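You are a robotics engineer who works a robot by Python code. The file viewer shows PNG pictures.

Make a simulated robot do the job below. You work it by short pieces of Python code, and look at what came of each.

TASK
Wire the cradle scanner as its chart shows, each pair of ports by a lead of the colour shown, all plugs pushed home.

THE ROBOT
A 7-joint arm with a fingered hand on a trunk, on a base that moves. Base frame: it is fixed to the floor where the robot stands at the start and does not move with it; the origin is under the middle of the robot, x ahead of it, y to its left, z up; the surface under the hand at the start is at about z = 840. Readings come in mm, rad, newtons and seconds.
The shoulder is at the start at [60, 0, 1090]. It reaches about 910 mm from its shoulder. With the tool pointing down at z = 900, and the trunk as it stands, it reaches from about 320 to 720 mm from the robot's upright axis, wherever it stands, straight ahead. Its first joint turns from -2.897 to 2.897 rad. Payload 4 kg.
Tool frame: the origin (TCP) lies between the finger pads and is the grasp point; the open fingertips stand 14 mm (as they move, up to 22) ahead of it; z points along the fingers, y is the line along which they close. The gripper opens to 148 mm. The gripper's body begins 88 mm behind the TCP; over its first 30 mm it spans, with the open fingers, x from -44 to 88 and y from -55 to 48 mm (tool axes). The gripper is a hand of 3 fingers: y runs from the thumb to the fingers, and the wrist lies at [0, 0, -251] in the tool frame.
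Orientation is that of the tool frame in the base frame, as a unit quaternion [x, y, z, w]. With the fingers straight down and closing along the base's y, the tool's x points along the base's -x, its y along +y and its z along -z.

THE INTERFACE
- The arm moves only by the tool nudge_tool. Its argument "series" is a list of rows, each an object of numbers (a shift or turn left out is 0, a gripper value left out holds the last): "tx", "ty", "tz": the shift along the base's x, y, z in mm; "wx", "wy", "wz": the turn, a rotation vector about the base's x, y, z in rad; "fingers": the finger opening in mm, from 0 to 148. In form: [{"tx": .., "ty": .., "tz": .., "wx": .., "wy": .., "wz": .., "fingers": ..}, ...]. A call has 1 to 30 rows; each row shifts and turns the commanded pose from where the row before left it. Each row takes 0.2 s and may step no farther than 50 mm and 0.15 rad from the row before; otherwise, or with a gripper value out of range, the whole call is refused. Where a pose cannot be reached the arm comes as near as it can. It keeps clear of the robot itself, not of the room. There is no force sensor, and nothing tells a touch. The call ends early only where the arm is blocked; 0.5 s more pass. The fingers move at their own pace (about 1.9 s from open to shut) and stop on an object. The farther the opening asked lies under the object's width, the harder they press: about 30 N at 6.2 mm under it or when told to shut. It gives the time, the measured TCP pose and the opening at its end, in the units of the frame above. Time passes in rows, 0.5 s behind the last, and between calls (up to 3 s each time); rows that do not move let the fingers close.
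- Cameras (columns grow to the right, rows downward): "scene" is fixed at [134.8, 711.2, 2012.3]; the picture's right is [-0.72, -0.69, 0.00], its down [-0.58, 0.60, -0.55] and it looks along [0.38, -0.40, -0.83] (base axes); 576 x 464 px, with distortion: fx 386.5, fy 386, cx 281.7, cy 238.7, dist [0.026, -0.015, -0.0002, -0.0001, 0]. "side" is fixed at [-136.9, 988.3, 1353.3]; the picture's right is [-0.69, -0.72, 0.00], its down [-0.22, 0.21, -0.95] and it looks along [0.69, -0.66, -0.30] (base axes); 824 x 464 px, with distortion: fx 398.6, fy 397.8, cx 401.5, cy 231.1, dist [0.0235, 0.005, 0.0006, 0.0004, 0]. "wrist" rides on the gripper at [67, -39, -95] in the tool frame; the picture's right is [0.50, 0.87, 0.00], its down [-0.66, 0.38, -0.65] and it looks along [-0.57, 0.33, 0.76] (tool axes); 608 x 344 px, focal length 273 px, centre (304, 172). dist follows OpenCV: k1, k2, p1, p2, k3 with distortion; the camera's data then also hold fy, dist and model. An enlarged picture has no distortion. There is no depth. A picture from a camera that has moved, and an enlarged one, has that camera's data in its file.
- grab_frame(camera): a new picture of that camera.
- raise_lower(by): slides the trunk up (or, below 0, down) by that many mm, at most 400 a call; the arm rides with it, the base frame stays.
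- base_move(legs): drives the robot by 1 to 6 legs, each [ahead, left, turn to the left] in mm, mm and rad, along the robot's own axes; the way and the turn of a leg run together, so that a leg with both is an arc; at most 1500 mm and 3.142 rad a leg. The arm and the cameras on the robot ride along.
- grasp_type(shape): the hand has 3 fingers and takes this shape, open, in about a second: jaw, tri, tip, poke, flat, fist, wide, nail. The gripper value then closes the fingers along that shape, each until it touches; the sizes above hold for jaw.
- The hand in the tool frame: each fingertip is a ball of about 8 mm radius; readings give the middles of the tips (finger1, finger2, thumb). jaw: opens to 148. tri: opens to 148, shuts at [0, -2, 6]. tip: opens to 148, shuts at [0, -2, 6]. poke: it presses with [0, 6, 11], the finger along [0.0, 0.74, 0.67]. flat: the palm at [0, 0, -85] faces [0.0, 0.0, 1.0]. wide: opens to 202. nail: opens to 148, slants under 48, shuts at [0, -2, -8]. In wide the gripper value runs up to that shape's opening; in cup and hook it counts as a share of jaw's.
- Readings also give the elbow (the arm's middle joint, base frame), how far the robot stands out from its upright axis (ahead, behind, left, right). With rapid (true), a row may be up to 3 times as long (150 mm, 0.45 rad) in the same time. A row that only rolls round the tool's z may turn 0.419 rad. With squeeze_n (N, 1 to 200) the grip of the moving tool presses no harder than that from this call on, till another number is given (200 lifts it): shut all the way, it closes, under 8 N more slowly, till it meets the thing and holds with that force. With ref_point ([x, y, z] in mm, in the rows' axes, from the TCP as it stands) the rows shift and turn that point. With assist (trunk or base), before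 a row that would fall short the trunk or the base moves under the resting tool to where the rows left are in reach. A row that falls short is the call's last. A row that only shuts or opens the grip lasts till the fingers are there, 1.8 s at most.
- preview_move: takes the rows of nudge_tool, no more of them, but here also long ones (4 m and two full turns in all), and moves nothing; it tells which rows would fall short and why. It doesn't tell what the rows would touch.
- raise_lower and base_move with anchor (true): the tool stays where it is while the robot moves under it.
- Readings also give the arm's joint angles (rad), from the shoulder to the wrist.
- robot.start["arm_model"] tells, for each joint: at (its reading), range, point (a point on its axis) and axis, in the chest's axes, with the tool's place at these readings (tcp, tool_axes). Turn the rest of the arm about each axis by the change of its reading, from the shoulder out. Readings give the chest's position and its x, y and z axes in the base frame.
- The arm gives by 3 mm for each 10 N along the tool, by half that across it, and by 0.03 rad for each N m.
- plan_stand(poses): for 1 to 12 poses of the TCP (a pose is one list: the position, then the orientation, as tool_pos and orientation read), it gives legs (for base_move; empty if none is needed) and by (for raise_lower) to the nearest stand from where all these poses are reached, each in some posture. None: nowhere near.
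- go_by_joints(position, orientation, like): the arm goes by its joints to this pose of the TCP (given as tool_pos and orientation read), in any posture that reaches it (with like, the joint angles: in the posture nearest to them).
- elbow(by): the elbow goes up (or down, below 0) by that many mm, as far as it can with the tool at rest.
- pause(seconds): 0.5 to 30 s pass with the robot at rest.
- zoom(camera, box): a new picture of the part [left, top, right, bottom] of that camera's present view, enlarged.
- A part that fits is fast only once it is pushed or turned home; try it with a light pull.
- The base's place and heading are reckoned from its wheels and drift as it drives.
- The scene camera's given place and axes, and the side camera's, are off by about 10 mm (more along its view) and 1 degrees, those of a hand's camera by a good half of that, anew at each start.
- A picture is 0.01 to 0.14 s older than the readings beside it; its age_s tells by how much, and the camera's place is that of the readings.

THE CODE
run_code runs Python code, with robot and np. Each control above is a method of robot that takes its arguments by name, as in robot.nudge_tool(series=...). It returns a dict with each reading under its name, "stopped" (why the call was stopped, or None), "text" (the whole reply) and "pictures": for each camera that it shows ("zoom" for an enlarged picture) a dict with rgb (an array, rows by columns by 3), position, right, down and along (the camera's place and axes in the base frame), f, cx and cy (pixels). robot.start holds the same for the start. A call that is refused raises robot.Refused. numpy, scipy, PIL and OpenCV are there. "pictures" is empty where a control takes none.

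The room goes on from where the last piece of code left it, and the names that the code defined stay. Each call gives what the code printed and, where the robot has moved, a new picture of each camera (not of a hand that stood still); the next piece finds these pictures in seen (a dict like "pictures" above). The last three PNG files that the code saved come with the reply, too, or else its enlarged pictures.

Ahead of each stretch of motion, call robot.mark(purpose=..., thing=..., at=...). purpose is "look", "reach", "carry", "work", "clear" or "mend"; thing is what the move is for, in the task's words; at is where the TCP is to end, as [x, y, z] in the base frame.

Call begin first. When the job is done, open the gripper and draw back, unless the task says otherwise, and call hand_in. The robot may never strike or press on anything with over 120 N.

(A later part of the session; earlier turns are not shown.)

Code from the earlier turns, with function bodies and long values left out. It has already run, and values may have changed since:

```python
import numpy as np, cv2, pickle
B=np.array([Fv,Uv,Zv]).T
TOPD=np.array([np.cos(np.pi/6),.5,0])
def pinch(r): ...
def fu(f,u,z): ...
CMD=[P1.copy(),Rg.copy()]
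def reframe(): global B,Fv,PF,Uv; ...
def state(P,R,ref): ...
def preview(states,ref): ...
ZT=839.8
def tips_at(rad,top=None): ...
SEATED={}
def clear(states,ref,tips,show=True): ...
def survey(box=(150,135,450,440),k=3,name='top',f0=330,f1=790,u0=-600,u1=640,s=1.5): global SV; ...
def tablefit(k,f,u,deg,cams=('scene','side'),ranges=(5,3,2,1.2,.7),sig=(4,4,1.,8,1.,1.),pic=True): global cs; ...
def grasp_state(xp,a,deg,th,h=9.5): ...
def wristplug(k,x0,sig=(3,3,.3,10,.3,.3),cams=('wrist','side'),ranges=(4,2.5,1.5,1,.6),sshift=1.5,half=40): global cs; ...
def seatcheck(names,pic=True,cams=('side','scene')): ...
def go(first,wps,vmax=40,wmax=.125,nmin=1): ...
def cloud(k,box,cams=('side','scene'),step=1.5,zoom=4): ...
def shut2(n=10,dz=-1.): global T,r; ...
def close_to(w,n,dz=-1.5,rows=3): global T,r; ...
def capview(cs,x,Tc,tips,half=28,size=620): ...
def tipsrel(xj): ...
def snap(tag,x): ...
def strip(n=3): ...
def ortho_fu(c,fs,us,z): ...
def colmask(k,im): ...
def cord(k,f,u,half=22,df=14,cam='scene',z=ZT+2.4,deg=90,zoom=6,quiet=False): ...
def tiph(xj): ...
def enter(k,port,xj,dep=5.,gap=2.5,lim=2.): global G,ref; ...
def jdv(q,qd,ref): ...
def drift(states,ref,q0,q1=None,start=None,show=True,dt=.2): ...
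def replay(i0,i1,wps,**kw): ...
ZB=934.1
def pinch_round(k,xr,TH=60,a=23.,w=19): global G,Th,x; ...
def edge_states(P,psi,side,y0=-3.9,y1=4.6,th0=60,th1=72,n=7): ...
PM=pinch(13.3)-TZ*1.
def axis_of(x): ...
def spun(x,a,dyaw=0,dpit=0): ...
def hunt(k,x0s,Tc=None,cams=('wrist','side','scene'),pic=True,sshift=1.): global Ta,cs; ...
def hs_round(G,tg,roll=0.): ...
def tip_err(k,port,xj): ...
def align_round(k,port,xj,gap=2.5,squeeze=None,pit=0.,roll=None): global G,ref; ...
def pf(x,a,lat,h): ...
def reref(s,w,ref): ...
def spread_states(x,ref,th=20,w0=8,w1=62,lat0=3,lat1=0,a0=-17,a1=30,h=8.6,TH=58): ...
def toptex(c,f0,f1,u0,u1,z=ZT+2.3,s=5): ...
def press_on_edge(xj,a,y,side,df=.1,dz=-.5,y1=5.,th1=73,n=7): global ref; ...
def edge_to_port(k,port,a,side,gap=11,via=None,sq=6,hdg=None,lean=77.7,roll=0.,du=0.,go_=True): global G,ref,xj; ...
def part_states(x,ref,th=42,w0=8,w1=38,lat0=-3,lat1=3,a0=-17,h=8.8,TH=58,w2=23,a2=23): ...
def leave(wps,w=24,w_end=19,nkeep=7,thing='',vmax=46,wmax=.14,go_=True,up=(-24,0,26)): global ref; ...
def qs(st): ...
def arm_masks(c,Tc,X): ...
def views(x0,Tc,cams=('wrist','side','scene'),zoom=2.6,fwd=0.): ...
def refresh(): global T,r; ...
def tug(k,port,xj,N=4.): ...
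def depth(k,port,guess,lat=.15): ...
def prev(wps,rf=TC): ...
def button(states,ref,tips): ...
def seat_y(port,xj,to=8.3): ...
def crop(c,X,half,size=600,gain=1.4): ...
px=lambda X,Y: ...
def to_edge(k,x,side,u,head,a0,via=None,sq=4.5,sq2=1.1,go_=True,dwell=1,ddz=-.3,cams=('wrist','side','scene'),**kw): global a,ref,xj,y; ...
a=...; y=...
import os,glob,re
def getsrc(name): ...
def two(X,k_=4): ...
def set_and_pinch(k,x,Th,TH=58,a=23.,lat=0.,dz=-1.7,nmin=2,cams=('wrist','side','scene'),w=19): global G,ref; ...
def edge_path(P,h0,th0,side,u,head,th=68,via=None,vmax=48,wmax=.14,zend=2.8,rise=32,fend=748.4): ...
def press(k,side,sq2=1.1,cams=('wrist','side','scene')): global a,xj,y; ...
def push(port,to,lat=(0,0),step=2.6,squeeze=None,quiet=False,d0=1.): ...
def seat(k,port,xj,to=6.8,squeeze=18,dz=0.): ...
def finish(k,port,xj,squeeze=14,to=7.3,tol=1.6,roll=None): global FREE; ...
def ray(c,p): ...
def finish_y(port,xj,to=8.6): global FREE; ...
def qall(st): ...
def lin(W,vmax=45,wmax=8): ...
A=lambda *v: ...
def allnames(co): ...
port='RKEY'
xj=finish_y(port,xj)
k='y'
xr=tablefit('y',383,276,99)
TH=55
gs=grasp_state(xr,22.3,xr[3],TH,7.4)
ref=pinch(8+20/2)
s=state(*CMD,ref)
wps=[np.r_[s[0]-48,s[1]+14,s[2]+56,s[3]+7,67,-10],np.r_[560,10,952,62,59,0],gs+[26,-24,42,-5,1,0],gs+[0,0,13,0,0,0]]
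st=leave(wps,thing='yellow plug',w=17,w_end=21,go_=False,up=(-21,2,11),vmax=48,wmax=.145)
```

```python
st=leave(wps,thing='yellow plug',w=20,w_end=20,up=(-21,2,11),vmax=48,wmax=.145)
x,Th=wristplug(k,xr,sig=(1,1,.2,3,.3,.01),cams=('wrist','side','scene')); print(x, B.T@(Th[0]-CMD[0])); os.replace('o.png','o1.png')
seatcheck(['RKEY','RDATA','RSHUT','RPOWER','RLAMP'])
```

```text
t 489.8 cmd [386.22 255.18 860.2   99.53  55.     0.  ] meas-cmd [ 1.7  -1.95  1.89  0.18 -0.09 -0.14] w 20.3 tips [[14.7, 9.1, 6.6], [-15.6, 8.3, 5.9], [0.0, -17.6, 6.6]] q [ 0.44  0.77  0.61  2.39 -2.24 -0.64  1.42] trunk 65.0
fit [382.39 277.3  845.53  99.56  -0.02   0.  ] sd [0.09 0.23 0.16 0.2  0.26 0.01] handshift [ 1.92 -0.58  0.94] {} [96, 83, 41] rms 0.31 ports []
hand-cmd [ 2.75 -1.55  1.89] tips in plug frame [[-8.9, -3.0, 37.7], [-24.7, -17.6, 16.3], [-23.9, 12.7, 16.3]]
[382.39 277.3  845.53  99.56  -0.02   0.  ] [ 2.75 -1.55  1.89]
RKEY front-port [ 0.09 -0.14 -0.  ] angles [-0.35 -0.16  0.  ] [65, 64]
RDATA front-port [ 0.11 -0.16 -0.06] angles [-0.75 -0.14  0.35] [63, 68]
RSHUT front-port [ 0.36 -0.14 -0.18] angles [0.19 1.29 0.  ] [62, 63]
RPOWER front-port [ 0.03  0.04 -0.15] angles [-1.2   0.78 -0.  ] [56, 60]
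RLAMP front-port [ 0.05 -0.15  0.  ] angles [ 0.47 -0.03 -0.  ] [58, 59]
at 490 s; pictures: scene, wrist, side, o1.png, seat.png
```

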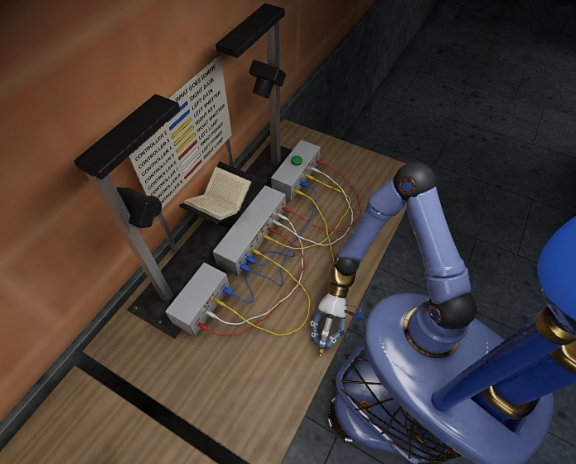

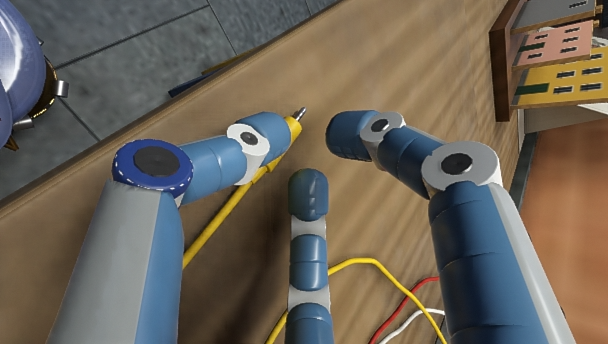

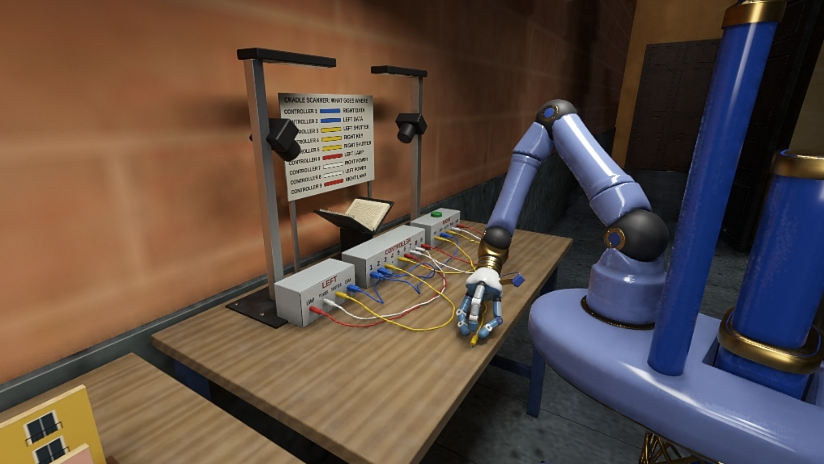

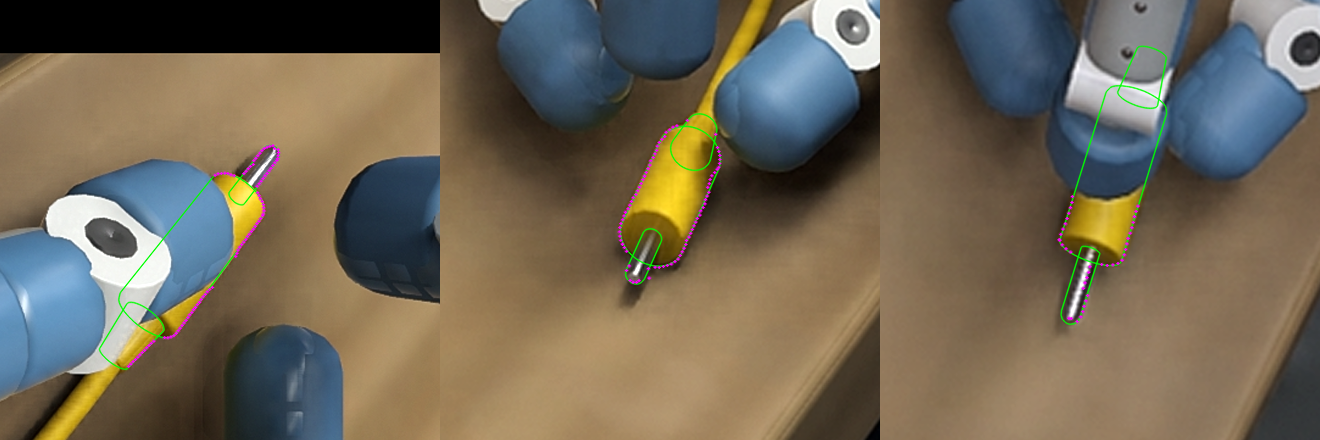

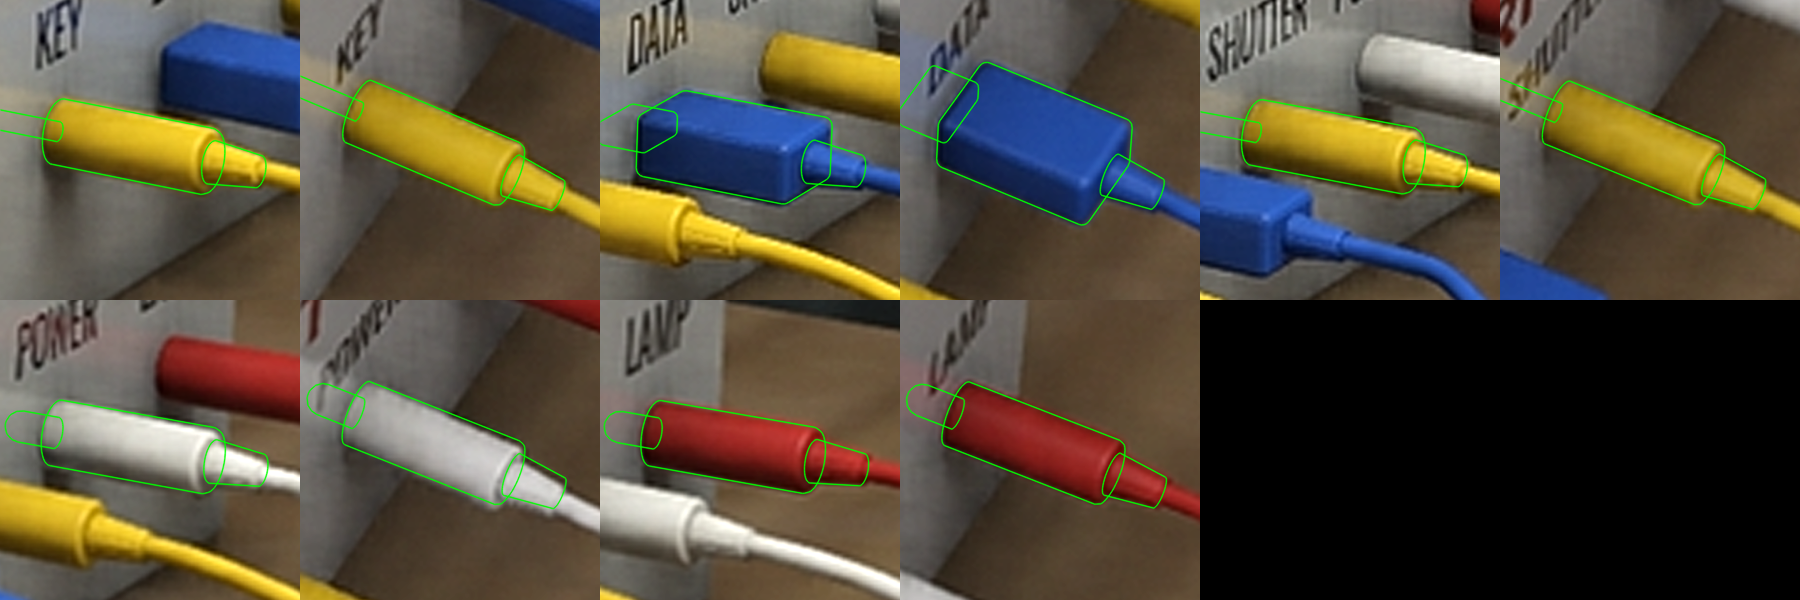

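```python
x=set_and_pinch(k,x,Th,TH=55,a=22.3,lat=1.1,dz=-2,nmin=3,w=20); print(x)
ref=PM-TOPD*2.9
via=[np.r_[600,70,938,76,64,-4]]
st=to_edge(k,x,1,-30,56,22,go_=False,th=68,rise=48,via=via)
print(np.array(st)); qs(st); clear(st[2:],ref,tips_at(10))
```

```text
t 491.6 cmd [382.81 256.36 843.69  99.56  55.     0.  ] meas-cmd [ 2.44 -1.21  2.6   0.25 -0.08 -0.2 ] w 12.8 tips [[7.7, 4.6, 3.7], [-11.1, 7.7, 5.6], [-0.2, -12.1, 4.9]] q [ 0.43  0.83  0.6   2.39 -2.23 -0.59  1.38] trunk 65.0
fit [381.15 277.49 845.12 101.61  -0.71   0.  ] sd [0.12 0.28 0.25 0.52 0.68 0.01] handshift [ 0.54 -0.14  0.87] {} [97, 43, 34] rms 0.34 ports []
change [-1.24  0.2  -0.48  2.06 -0.71  0.  ] tips in plug frame [[-14.0, 0.7, 16.4], [-21.2, -11.2, 3.2], [-21.3, 11.4, 3.1]]
[381.15 277.49 845.12 101.61  -0.71   0.  ]
[[383.02 255.1  843.31  99.56  55.     0.  ]
 [389.64 250.21 853.76  98.41  55.96   0.  ]
 [407.43 236.44 876.13  95.66  58.08   0.  ]
 [439.33 210.46 897.88  91.52  60.13  -0.05]
 [473.04 180.34 910.7   88.06  61.21  -0.53]
 [507.03 149.17 920.26  84.92  61.97  -1.29]
 [541.6  118.03 927.97  81.78  62.65  -2.21]
 [577.2   87.73 934.45  78.38  63.4   -3.28]
 [614.7   59.57 940.12  74.38  64.48  -4.49]
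 [654.25  34.06 945.35  69.91  66.04  -6.04]
 [694.52   9.2  949.44  64.95  67.53  -8.11]
 [727.3  -13.27 950.08  60.08  68.   -10.71]
 [743.77 -26.14 944.89  56.99  68.   -13.14]
 [748.4  -30.   942.7   56.    68.   -14.  ]]
[[99.56 55.    0.44  0.85  0.6   2.4  -2.22 -0.58  1.36  0.  ]
 [95.66 58.08  0.51  0.76  0.6   2.37 -2.23 -0.72  1.43  0.  ]
 [88.06 61.21  0.59  0.72  0.54  2.2  -2.27 -0.91  1.55  0.  ]
 [81.78 62.65  0.62  0.76  0.5   1.97 -2.3  -1.04  1.65  0.  ]
 [74.38 64.48  0.62  0.86  0.47  1.72 -2.28 -1.1   1.74  0.  ]
 [64.95 67.53  0.61  0.97  0.47  1.47 -2.2  -1.09  1.8   0.  ]
 [56.99 68.    0.61  1.04  0.48  1.37 -2.13 -0.99  1.76  0.  ]
 [56.   68.    0.61  1.05  0.48  1.36 -2.12 -0.97  1.74  0.  ]]
clearance {'box1': (4.6, 'tip2', 11)}
at 492 s; pictures: scene, wrist, side, o.png
```

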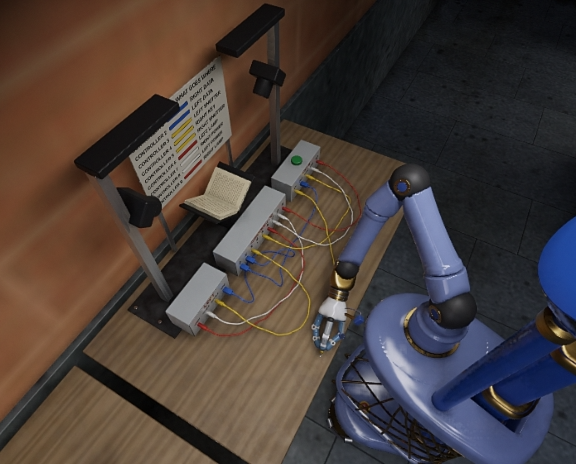

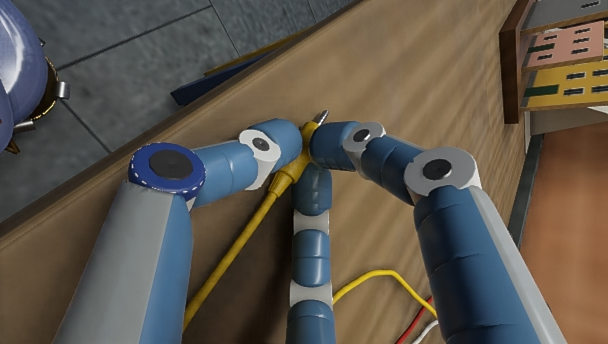

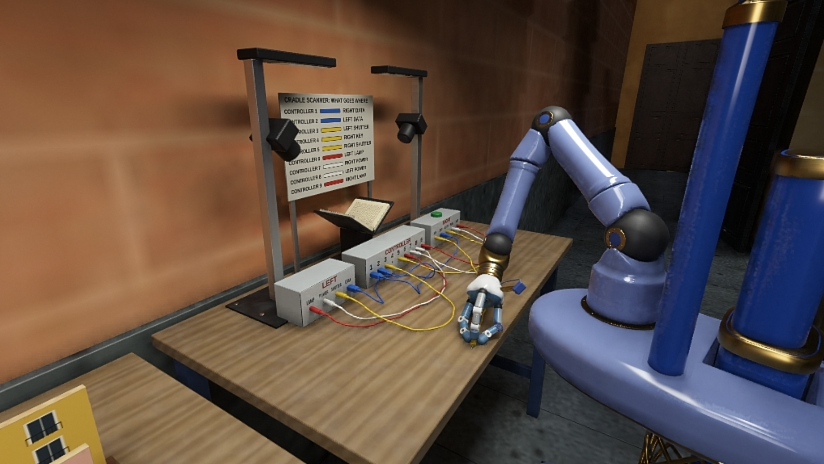

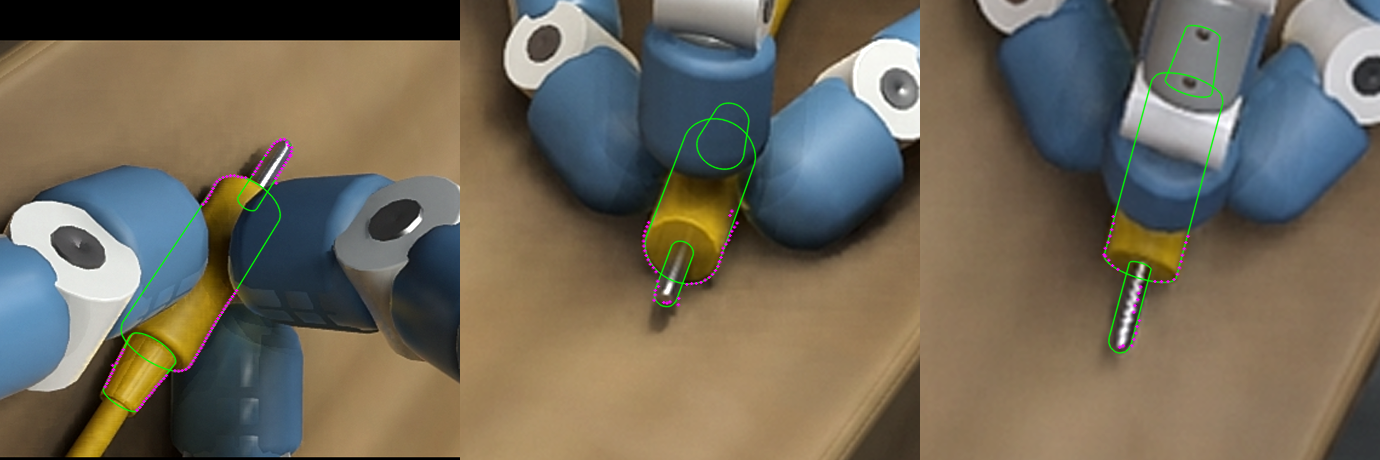

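```python
via=[np.r_[592,56,945,76,64,-4]]
ok=to_edge(k,x,1,-30,56,21.5,th=68,rise=50,via=via); print(ok,xj,a,y)
```

```text
t 494.9 cmd [748.4 -30.  942.7  56.   68.  -14. ] meas-cmd [ 2.46 -1.95  0.8   0.32 -0.18 -0.21] w 9.6 tips [[8.1, 4.5, 5.1], [-11.8, 6.2, 5.8], [0.0, -12.8, 5.7]] q [ 0.6   1.05  0.48  1.35 -2.13 -0.98  1.75] trunk 65.0
fit [764.67 -11.94 947.54  56.84  14.89   0.  ] sd [0.27 0.3  0.26 1.4  1.27 0.01] handshift [ 0.53 -0.08  0.52] {} [63, 29, 32] rms 0.22 ports []
tips in plug frame [[-12.8, 5.4, 16.9], [-21.5, -9.4, 6.6], [-22.3, 12.4, 1.9]] a 21.9 y -4.5 hand-cmd [ 2.23 -1.42  1.07]
P [753.1  -29.65 941.91]
Pt [748.28 -29.65 939.4 ] raw end [746.48 -30.59 934.46  56.    73.   -30.  ]
t 496.7 cmd [747.6  -28.79 934.46  56.    73.   -30.  ] meas-cmd [ 1.24 -0.58  1.57  0.26 -0.26 -0.14] w 11.6 tips [[9.4, 4.9, 4.9], [-11.8, 6.2, 5.8], [-0.5, -12.0, 5.5]] q [ 0.71  1.13  0.61  1.42 -2.07 -0.92  1.33] trunk 65.0
fit [762.45 -10.92 940.46  52.35   1.48  -0.  ] sd [0.27 0.33 0.22 1.04 0.45 0.01] handshift [-0.42 -0.69 -0.16] {} [62, 43, 22] rms 0.27 ports []
tips in plug frame [[-19.2, 8.8, 9.5], [-22.5, -10.2, 0.6], [-24.1, 8.6, -9.5]] a 23.3 y 4.3 hand-cmd [ 0.45 -1.09  0.94]
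True [762.45 -10.92 940.46  52.35   1.48   0.  ] 23.31975621889681 4.296467604018234
at 497 s; pictures: scene, wrist, side, o1.png, o.png
```

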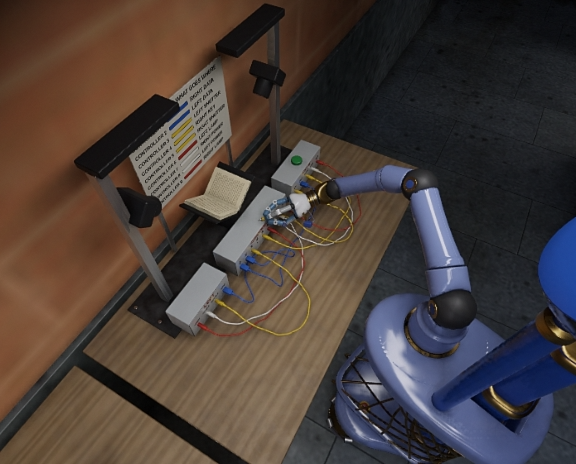

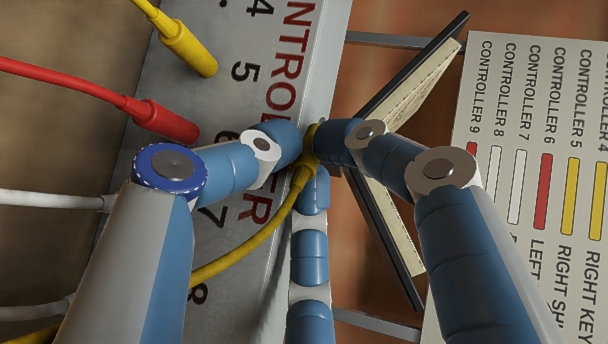

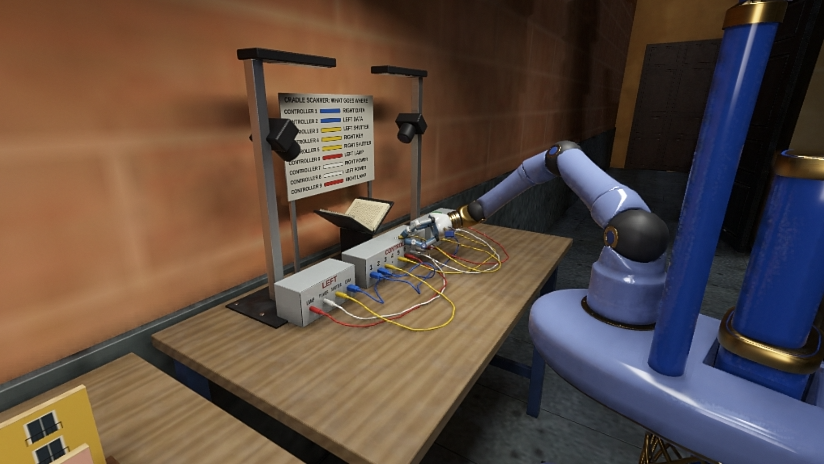

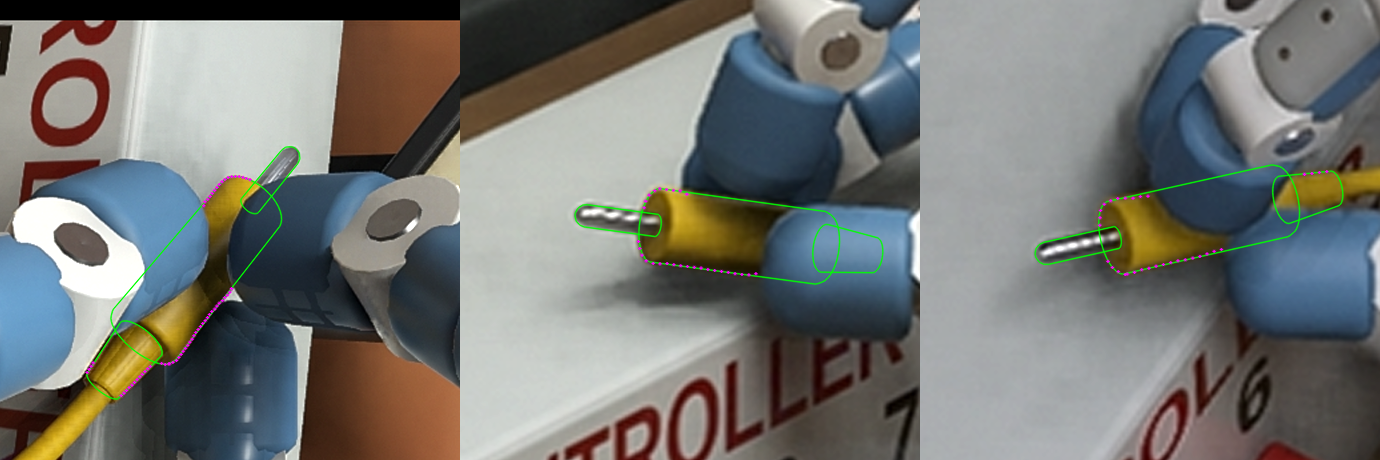

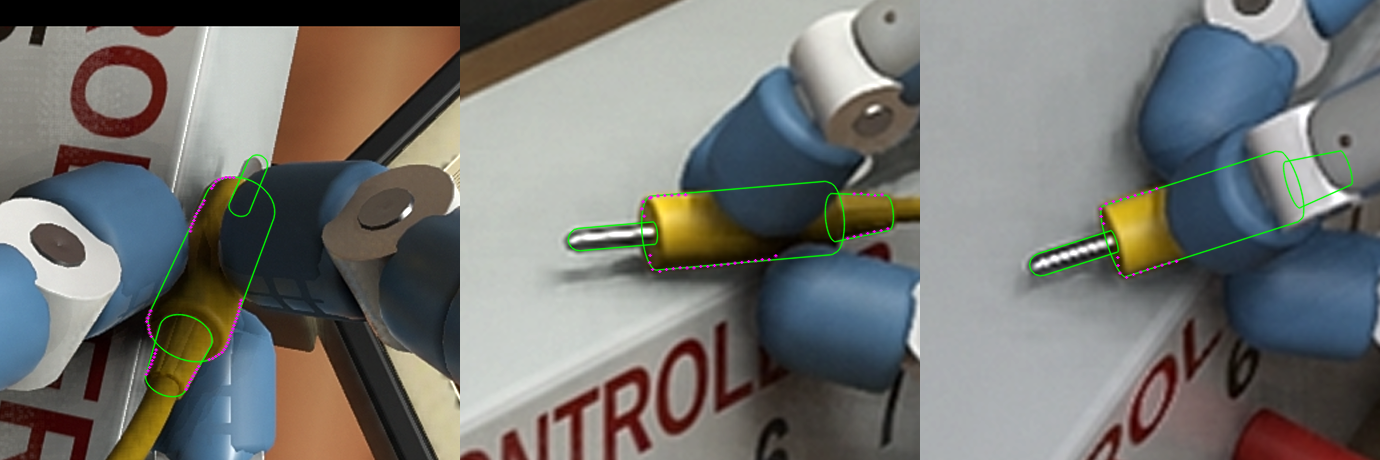

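```python
c1,c2=two(fu(660,50,880),5.5)
```

```text
at 497 s; pictures: a.png, b.png
```

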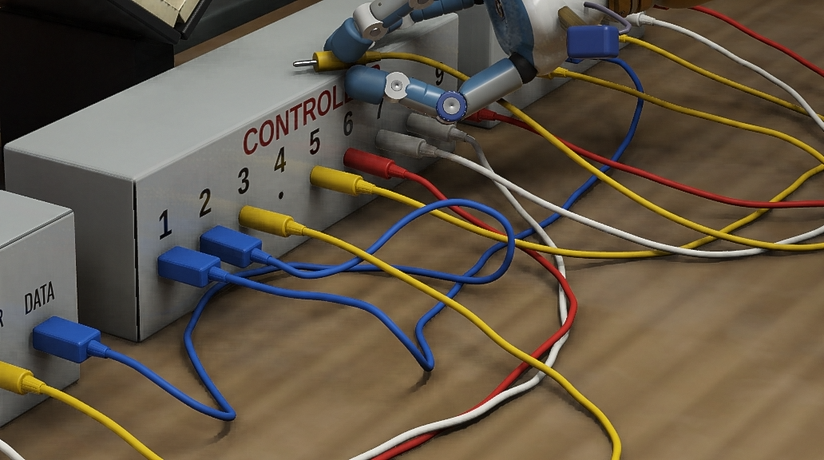

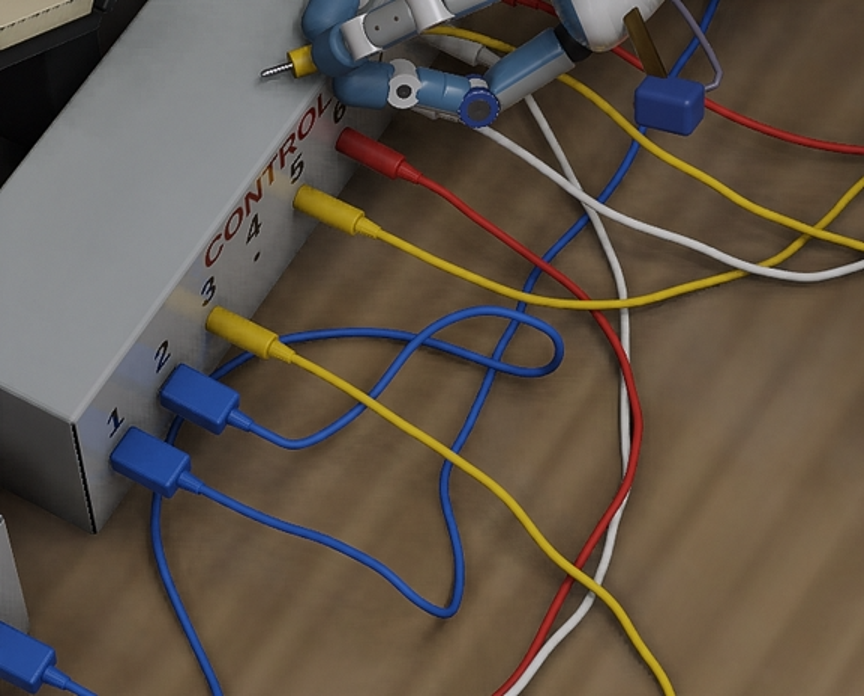

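```python
port='C4'
via=[np.r_[706,-12,ZB+17,37,77,-6],np.r_[695,40,ZB+2,8,76,0]]
st=edge_to_port('y',port,23,1,hdg=1,sq=8,lean=76,via=via,go_=False)
print(np.array(st)); qs(st); clear(st[6:]+[np.r_[729,46.6,879.1,2,77,0]],ref,tips_at(9.5))
```

```text
[[746.05 -25.4  940.47  56.    73.   -30.  ]
 [745.75 -25.4  940.98  56.    73.   -30.  ]
 [745.25 -25.4  943.23  56.    74.   -30.  ]
 [745.05 -26.37 944.73  56.    74.56 -28.2 ]
 [743.45 -27.86 948.36  56.    75.92 -23.82]
 [738.13 -28.33 951.23  55.9   77.   -17.21]
 [726.91 -24.94 951.21  51.42  77.   -12.37]
 [716.3  -20.07 951.18  45.46  77.    -9.24]
 [707.93 -14.31 951.12  39.2   77.    -6.76]
 [703.41  -6.11 950.71  32.79  76.94  -4.7 ]
 [700.2    5.68 949.09  26.3   76.71  -2.98]
 [697.61  18.87 946.29  19.74  76.41  -1.53]
 [695.69  31.96 941.85  13.11  76.12  -0.41]
 [695.28  41.78 931.23   6.39  76.     0.  ]
 [698.22  45.57 902.39   2.75  76.     0.  ]
 [700.34  46.45 884.91   1.39  76.     0.  ]
 [701.1   46.56 879.08   1.    76.     0.  ]]
[[56.   73.    0.71  1.13  0.61  1.43 -2.07 -0.91  1.32  0.  ]
 [56.   74.    0.72  1.14  0.61  1.42 -2.07 -0.93  1.32  0.  ]
 [56.   75.92  0.7   1.15  0.58  1.37 -2.09 -1.    1.47  0.  ]
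 [51.42 77.    0.74  1.1   0.58  1.49 -2.03 -0.98  1.59  0.  ]
 [39.2  77.    0.86  1.03  0.7   1.8  -1.73 -0.75  1.39  0.  ]
 [26.3  76.71  0.94  1.03  0.83  2.05 -1.15 -0.62  0.91  0.  ]
 [13.11 76.12  0.78  0.97  0.79  2.23 -0.53 -0.86  0.55  0.  ]
 [ 2.75 76.    0.61  1.08  0.73  2.24 -0.25 -1.13  0.41  0.  ]
 [ 1.   76.    0.57  1.15  0.71  2.2  -0.24 -1.19  0.39  0.  ]]
 [ 1.   76.    0.57  1.15  0.71  2.2  -0.24 -1.19  0.39  0.  ]]
clearance {'box1': (7.1, 'dist1', 0), 'table': (15.3, 'fing2', 11), 'C5': (0.3, 'dist1', 11), 'C3': (6.2, 'dist2', 11)}
at 497 s; pictures: none, as the robot has not moved
```

```python
xj=edge_to_port('y',port,23,1,hdg=1,sq=8,lean=76,via=via)
print(xj, tip_err('y',port,xj)); c1,c2=two(fu(660,50,880),5.5)
```

```text
t 500.5 cmd [701.1   46.56 879.08   1.    76.     0.  ] meas-cmd [ 2.39 -1.61  2.29  0.08 -0.26 -0.27] w 9.5 tips [[9.9, 4.7, 4.2], [-10.0, 7.6, 6.1], [0.1, -10.7, 5.5]] q [ 0.54  1.12  0.68  2.2  -0.24 -1.18  0.42] trunk 65.0
fit [725.34  43.56 877.7   -1.42  -0.41   0.  ] sd [0.26 0.26 0.25 0.5  0.44 0.01] handshift [0.96 0.07 0.34] {} [65, 35, 41] rms 0.31 ports []
tips in plug frame [[-20.4, 2.7, 13.5], [-21.7, -9.9, -2.2], [-23.3, 11.0, -2.6]] a 22.5 y 2.4 hand-cmd [ 2.16 -0.74  1.49]
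anchor [ 2.08 -0.33  1.25] sd [0.21 0.11 0.06] corr 0.99 6370
fit [725.33  43.67 877.8   -1.44  -0.43   0.  ] sd [0.24 0.24 0.21 0.43 0.39 0.01] handshift [ 0.14 -0.33  0.31] {} [64, 35, 42] rms 0.28 ports []
front-port [-23.77  -2.89  -1.28] tip-port [-9.78 -3.24 -1.38] hand-cmd [ 2.22 -0.66  1.57]
tips in plug frame [[-20.3, 2.7, 13.5], [-21.7, -9.9, -2.3], [-23.3, 10.9, -2.6]]
[725.33  43.67 877.8   -1.44  -0.43   0.  ] [-9.78 -3.24 -1.38]
at 501 s; pictures: scene, wrist, side, o.png, a.png, b.png
```

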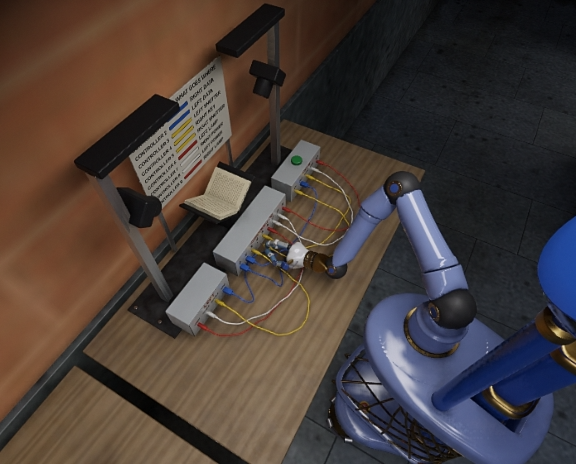

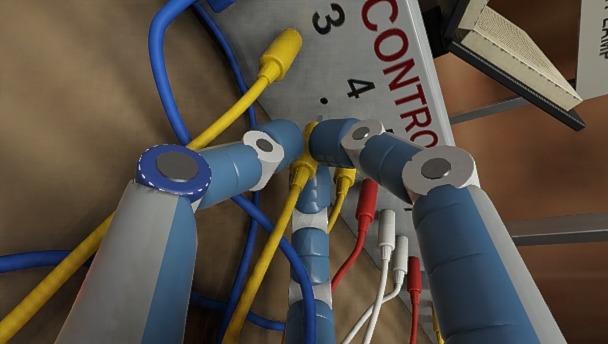

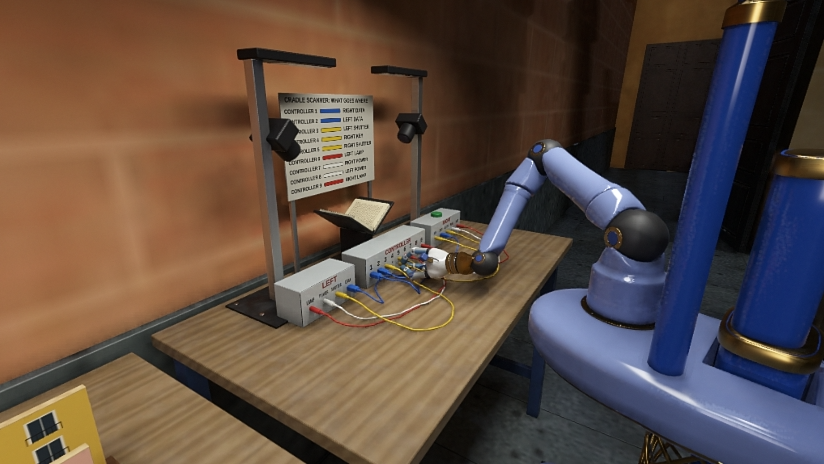

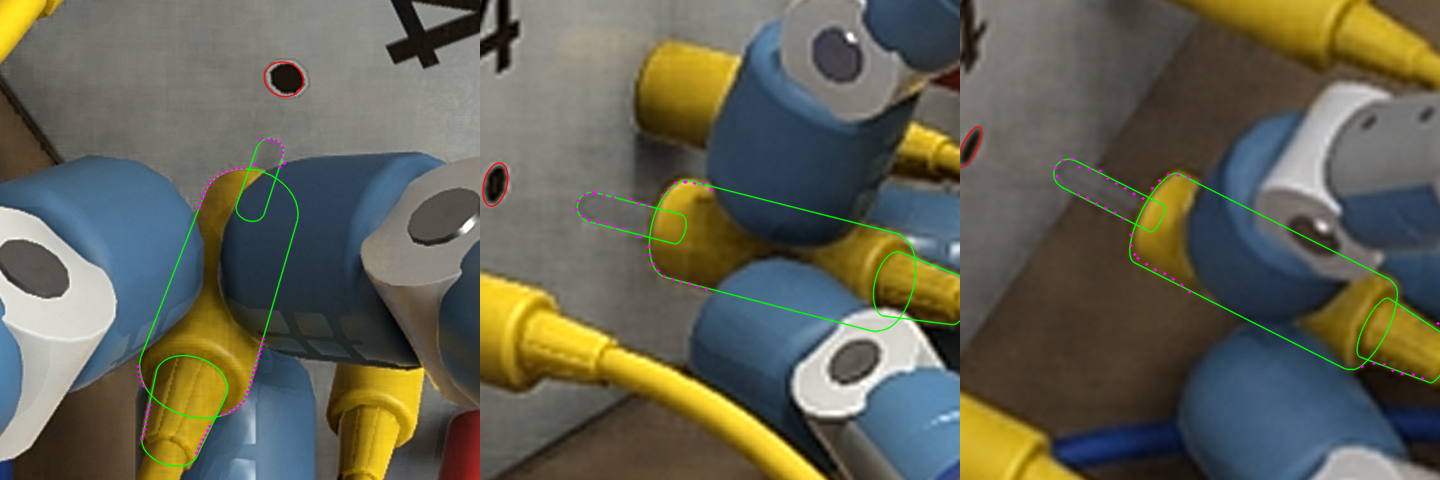

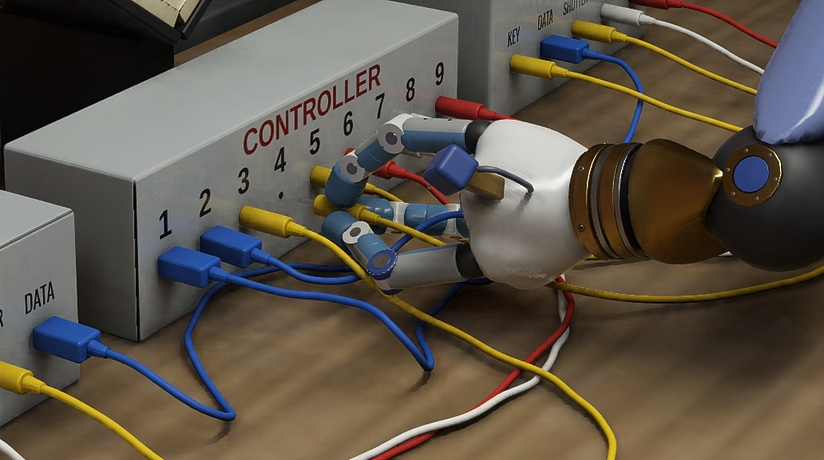

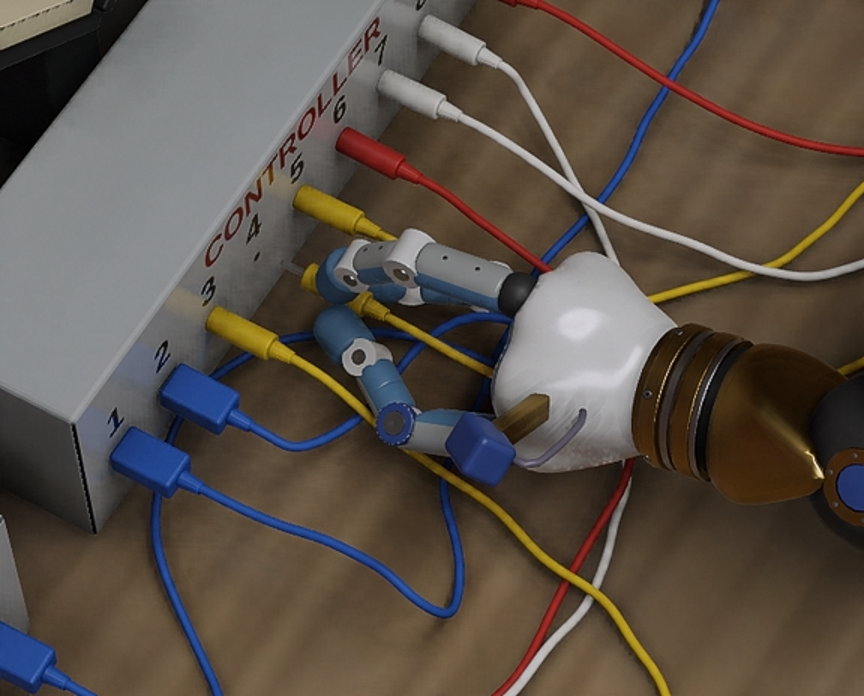

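```python
xj=finish_y(port,xj); print(xj-np.r_[PF[port],0,0,0])
```

```text
t 501.4 cmd [732.3   46.56 879.08   2.44  76.43   0.  ] meas-cmd [ 3.03 -2.56  1.33 -0.24 -0.09 -0.47] w 8.3 tips [[8.2, 2.6, 5.5], [-10.2, 6.1, 6.8], [0.1, -10.7, 5.5]] q [ 0.54  1.13  0.68  2.17 -0.26 -1.16  0.43] trunk 65.0
anchor [ 1.83 -0.89  1.24] sd [0.24 0.12 0.07] corr 0.99 5312
fit [731.77  46.27 878.06   0.52  -0.83   0.  ] sd [0.26 0.24 0.22 0.42 0.44 0.01] handshift [-0.04 -0.14 -0.2 ] {} [59, 34, 42] rms 0.31 ports []
front-port [-17.33  -0.29  -1.02] tip-port [-3.34 -0.16 -1.22] hand-cmd [ 1.79 -1.03  1.03]
tips in plug frame [[-19.7, 3.7, 10.9], [-21.2, -8.7, -3.1], [-23.0, 11.0, -2.5]]
[731.77  46.27 878.06   0.52  -0.83   0.  ] [-3.34 -0.16 -1.22] 1.7897914420012644
t 502.8 cmd [740.6   46.43 879.28   2.44  76.43   0.  ] meas-cmd [ 1.68 -2.03  1.59 -0.37 -0.11 -0.22] w 8.3 tips [[6.6, 3.3, 3.6], [-10.2, 6.1, 6.8], [0.2, -10.2, 4.9]] q [ 0.53  1.13  0.69  2.15 -0.25 -1.14  0.43] trunk 65.0
anchor [-0.91 -0.26  1.26] sd [0.26 0.14 0.08] corr 0.99 4710
fit [739.3   46.57 879.27  -0.03  -0.51  -0.  ] sd [0.28 0.22 0.21 0.62 0.67 0.01] handshift [-0.06 -0.17 -0.06] {} [47, 26, 33] rms 0.20 ports []
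front-port [-9.8   0.01  0.19] tip-port [4.2  0.   0.07] hand-cmd [ 0.73 -0.43  1.2 ]
tips in plug frame [[-21.5, 2.4, 10.6], [-21.0, -8.4, -2.9], [-23.3, 10.8, -1.7]]
t 504.3 cmd [757.7   46.43 879.28   2.44  76.43   0.  ] meas-cmd [-3.81 -2.09  1.44 -0.37 -0.21 -0.39] w 8.4 tips [[6.6, 3.3, 3.6], [-9.6, 6.3, 4.6], [0.2, -10.2, 4.9]] q [ 0.51  1.13  0.69  2.11 -0.23 -1.11  0.43] trunk 65.0
anchor [-1.44 -0.12  1.45] sd [0.3  0.17 0.08] corr 0.99 3025
fit [749.47  46.59 879.13   0.03  -0.03   0.  ] sd [0.26 0.13 0.13 0.69 0.81 0.01] handshift [-0.05 -0.19 -0.17] {} [48, 15, 21] rms 0.24 ports []
front-port [0.37 0.03 0.05] tip-port [14.37  0.04  0.05] hand-cmd [-5.26 -0.31  1.28]
tips in plug frame [[-20.4, 2.6, 11.0], [-22.1, -8.3, -1.3], [-22.4, 10.9, -1.3]]
t 505.4 cmd [748.55  46.43 879.28   2.44  76.43   0.  ] meas-cmd [ 2.62 -1.76  1.28 -0.02 -0.14 -0.36] w 8.0 tips [[6.6, 3.3, 3.6], [-9.6, 6.3, 7.0], [0.2, -10.2, 4.9]] q [ 0.52  1.13  0.69  2.12 -0.25 -1.11  0.43] trunk 65.0
anchor [0.29 0.15 1.21] sd [0.27 0.15 0.07] corr 0.99 3265
fit [749.55  46.57 879.14   0.1    0.05   0.  ] sd [0.26 0.13 0.13 0.66 0.76 0.01] handshift [-0.05 -0.18 -0.13] {} [48, 17, 23] rms 0.26 ports []
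front-port [0.45 0.02 0.06] tip-port [14.45  0.04  0.07] hand-cmd [ 2.86 -0.04  1.07]
tips in plug frame [[-21.5, 2.9, 10.8], [-20.8, -7.8, -2.1], [-23.5, 11.3, -1.5]]
pull N 3.6
[0.45 0.02 0.06 0.1  0.05 0.  ]
at 505 s; pictures: scene, wrist, side, o1.png, o2.png, o.png
```

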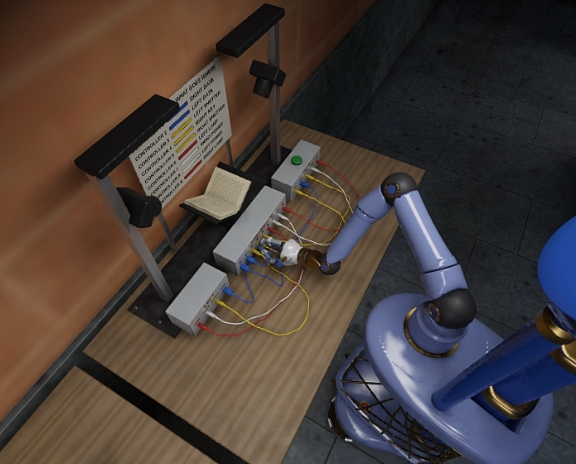

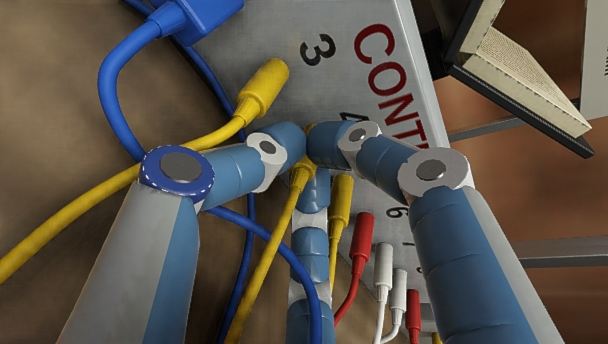

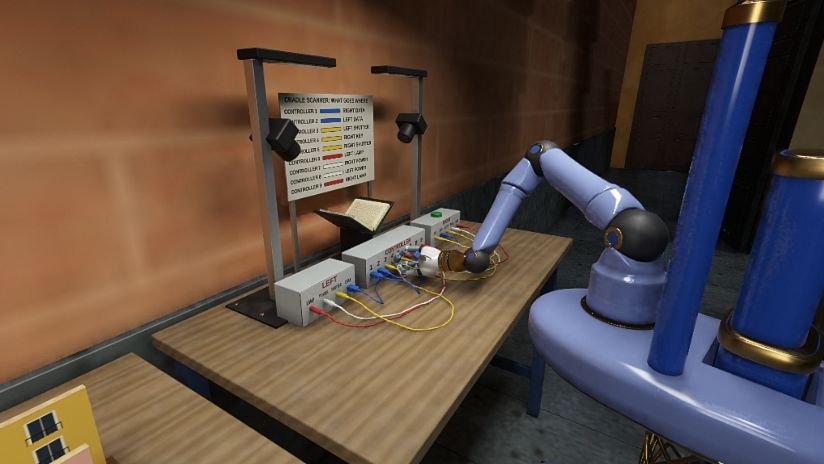

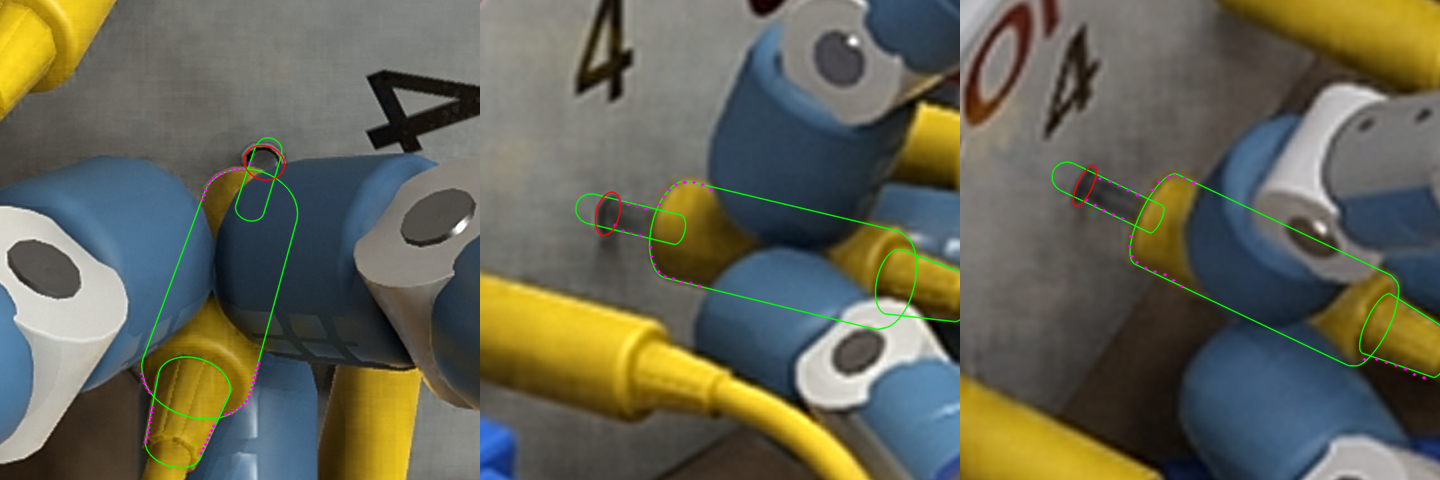

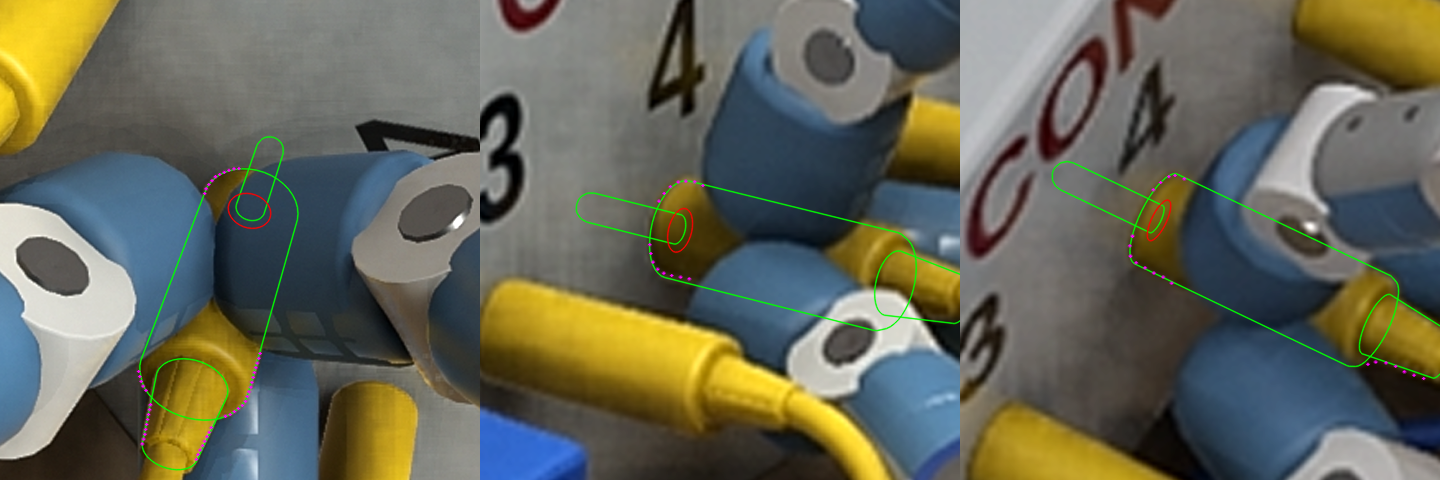

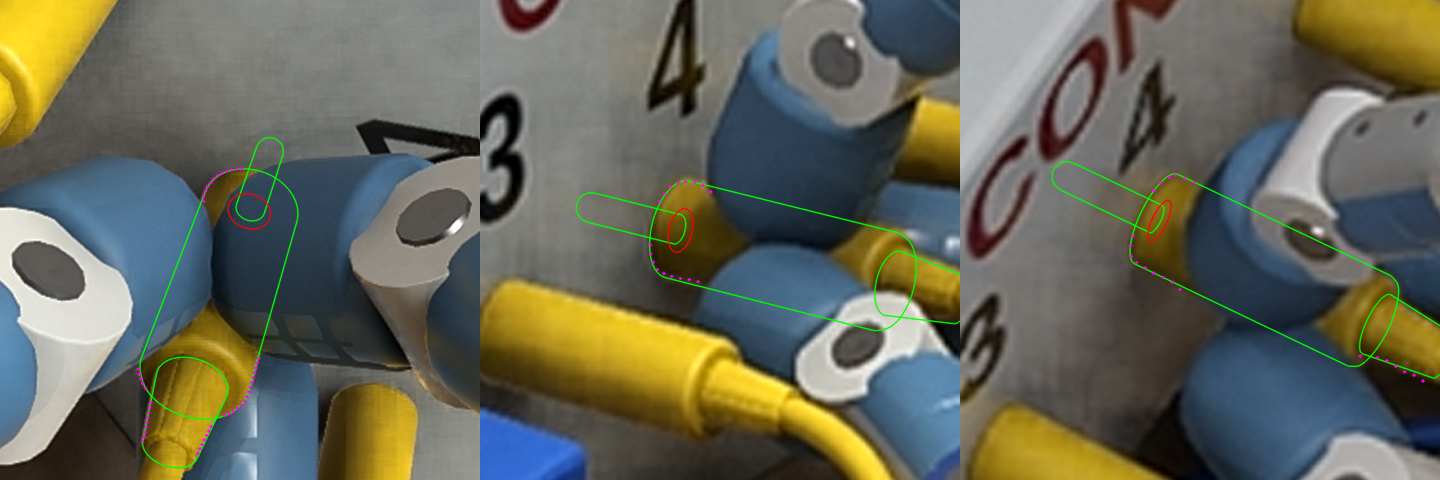

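```python
SEATED['C4']='y'
c1,c2=two(fu(680,60,880),6)
seatcheck(['C1','C2','C3'])
```

```text
C1 front-port [-0.12  0.08 -0.04] angles [-1.14 -1.02 -0.42] [67, 68]
C2 front-port [-1.03  0.01 -0.32] angles [0.01 3.37 1.35] [60, 72]
C3 front-port [ 0.14  0.1  -0.02] angles [-1.27  0.26  0.  ] [65, 70]
at 505 s; pictures: a.png, b.png, seat.png
```

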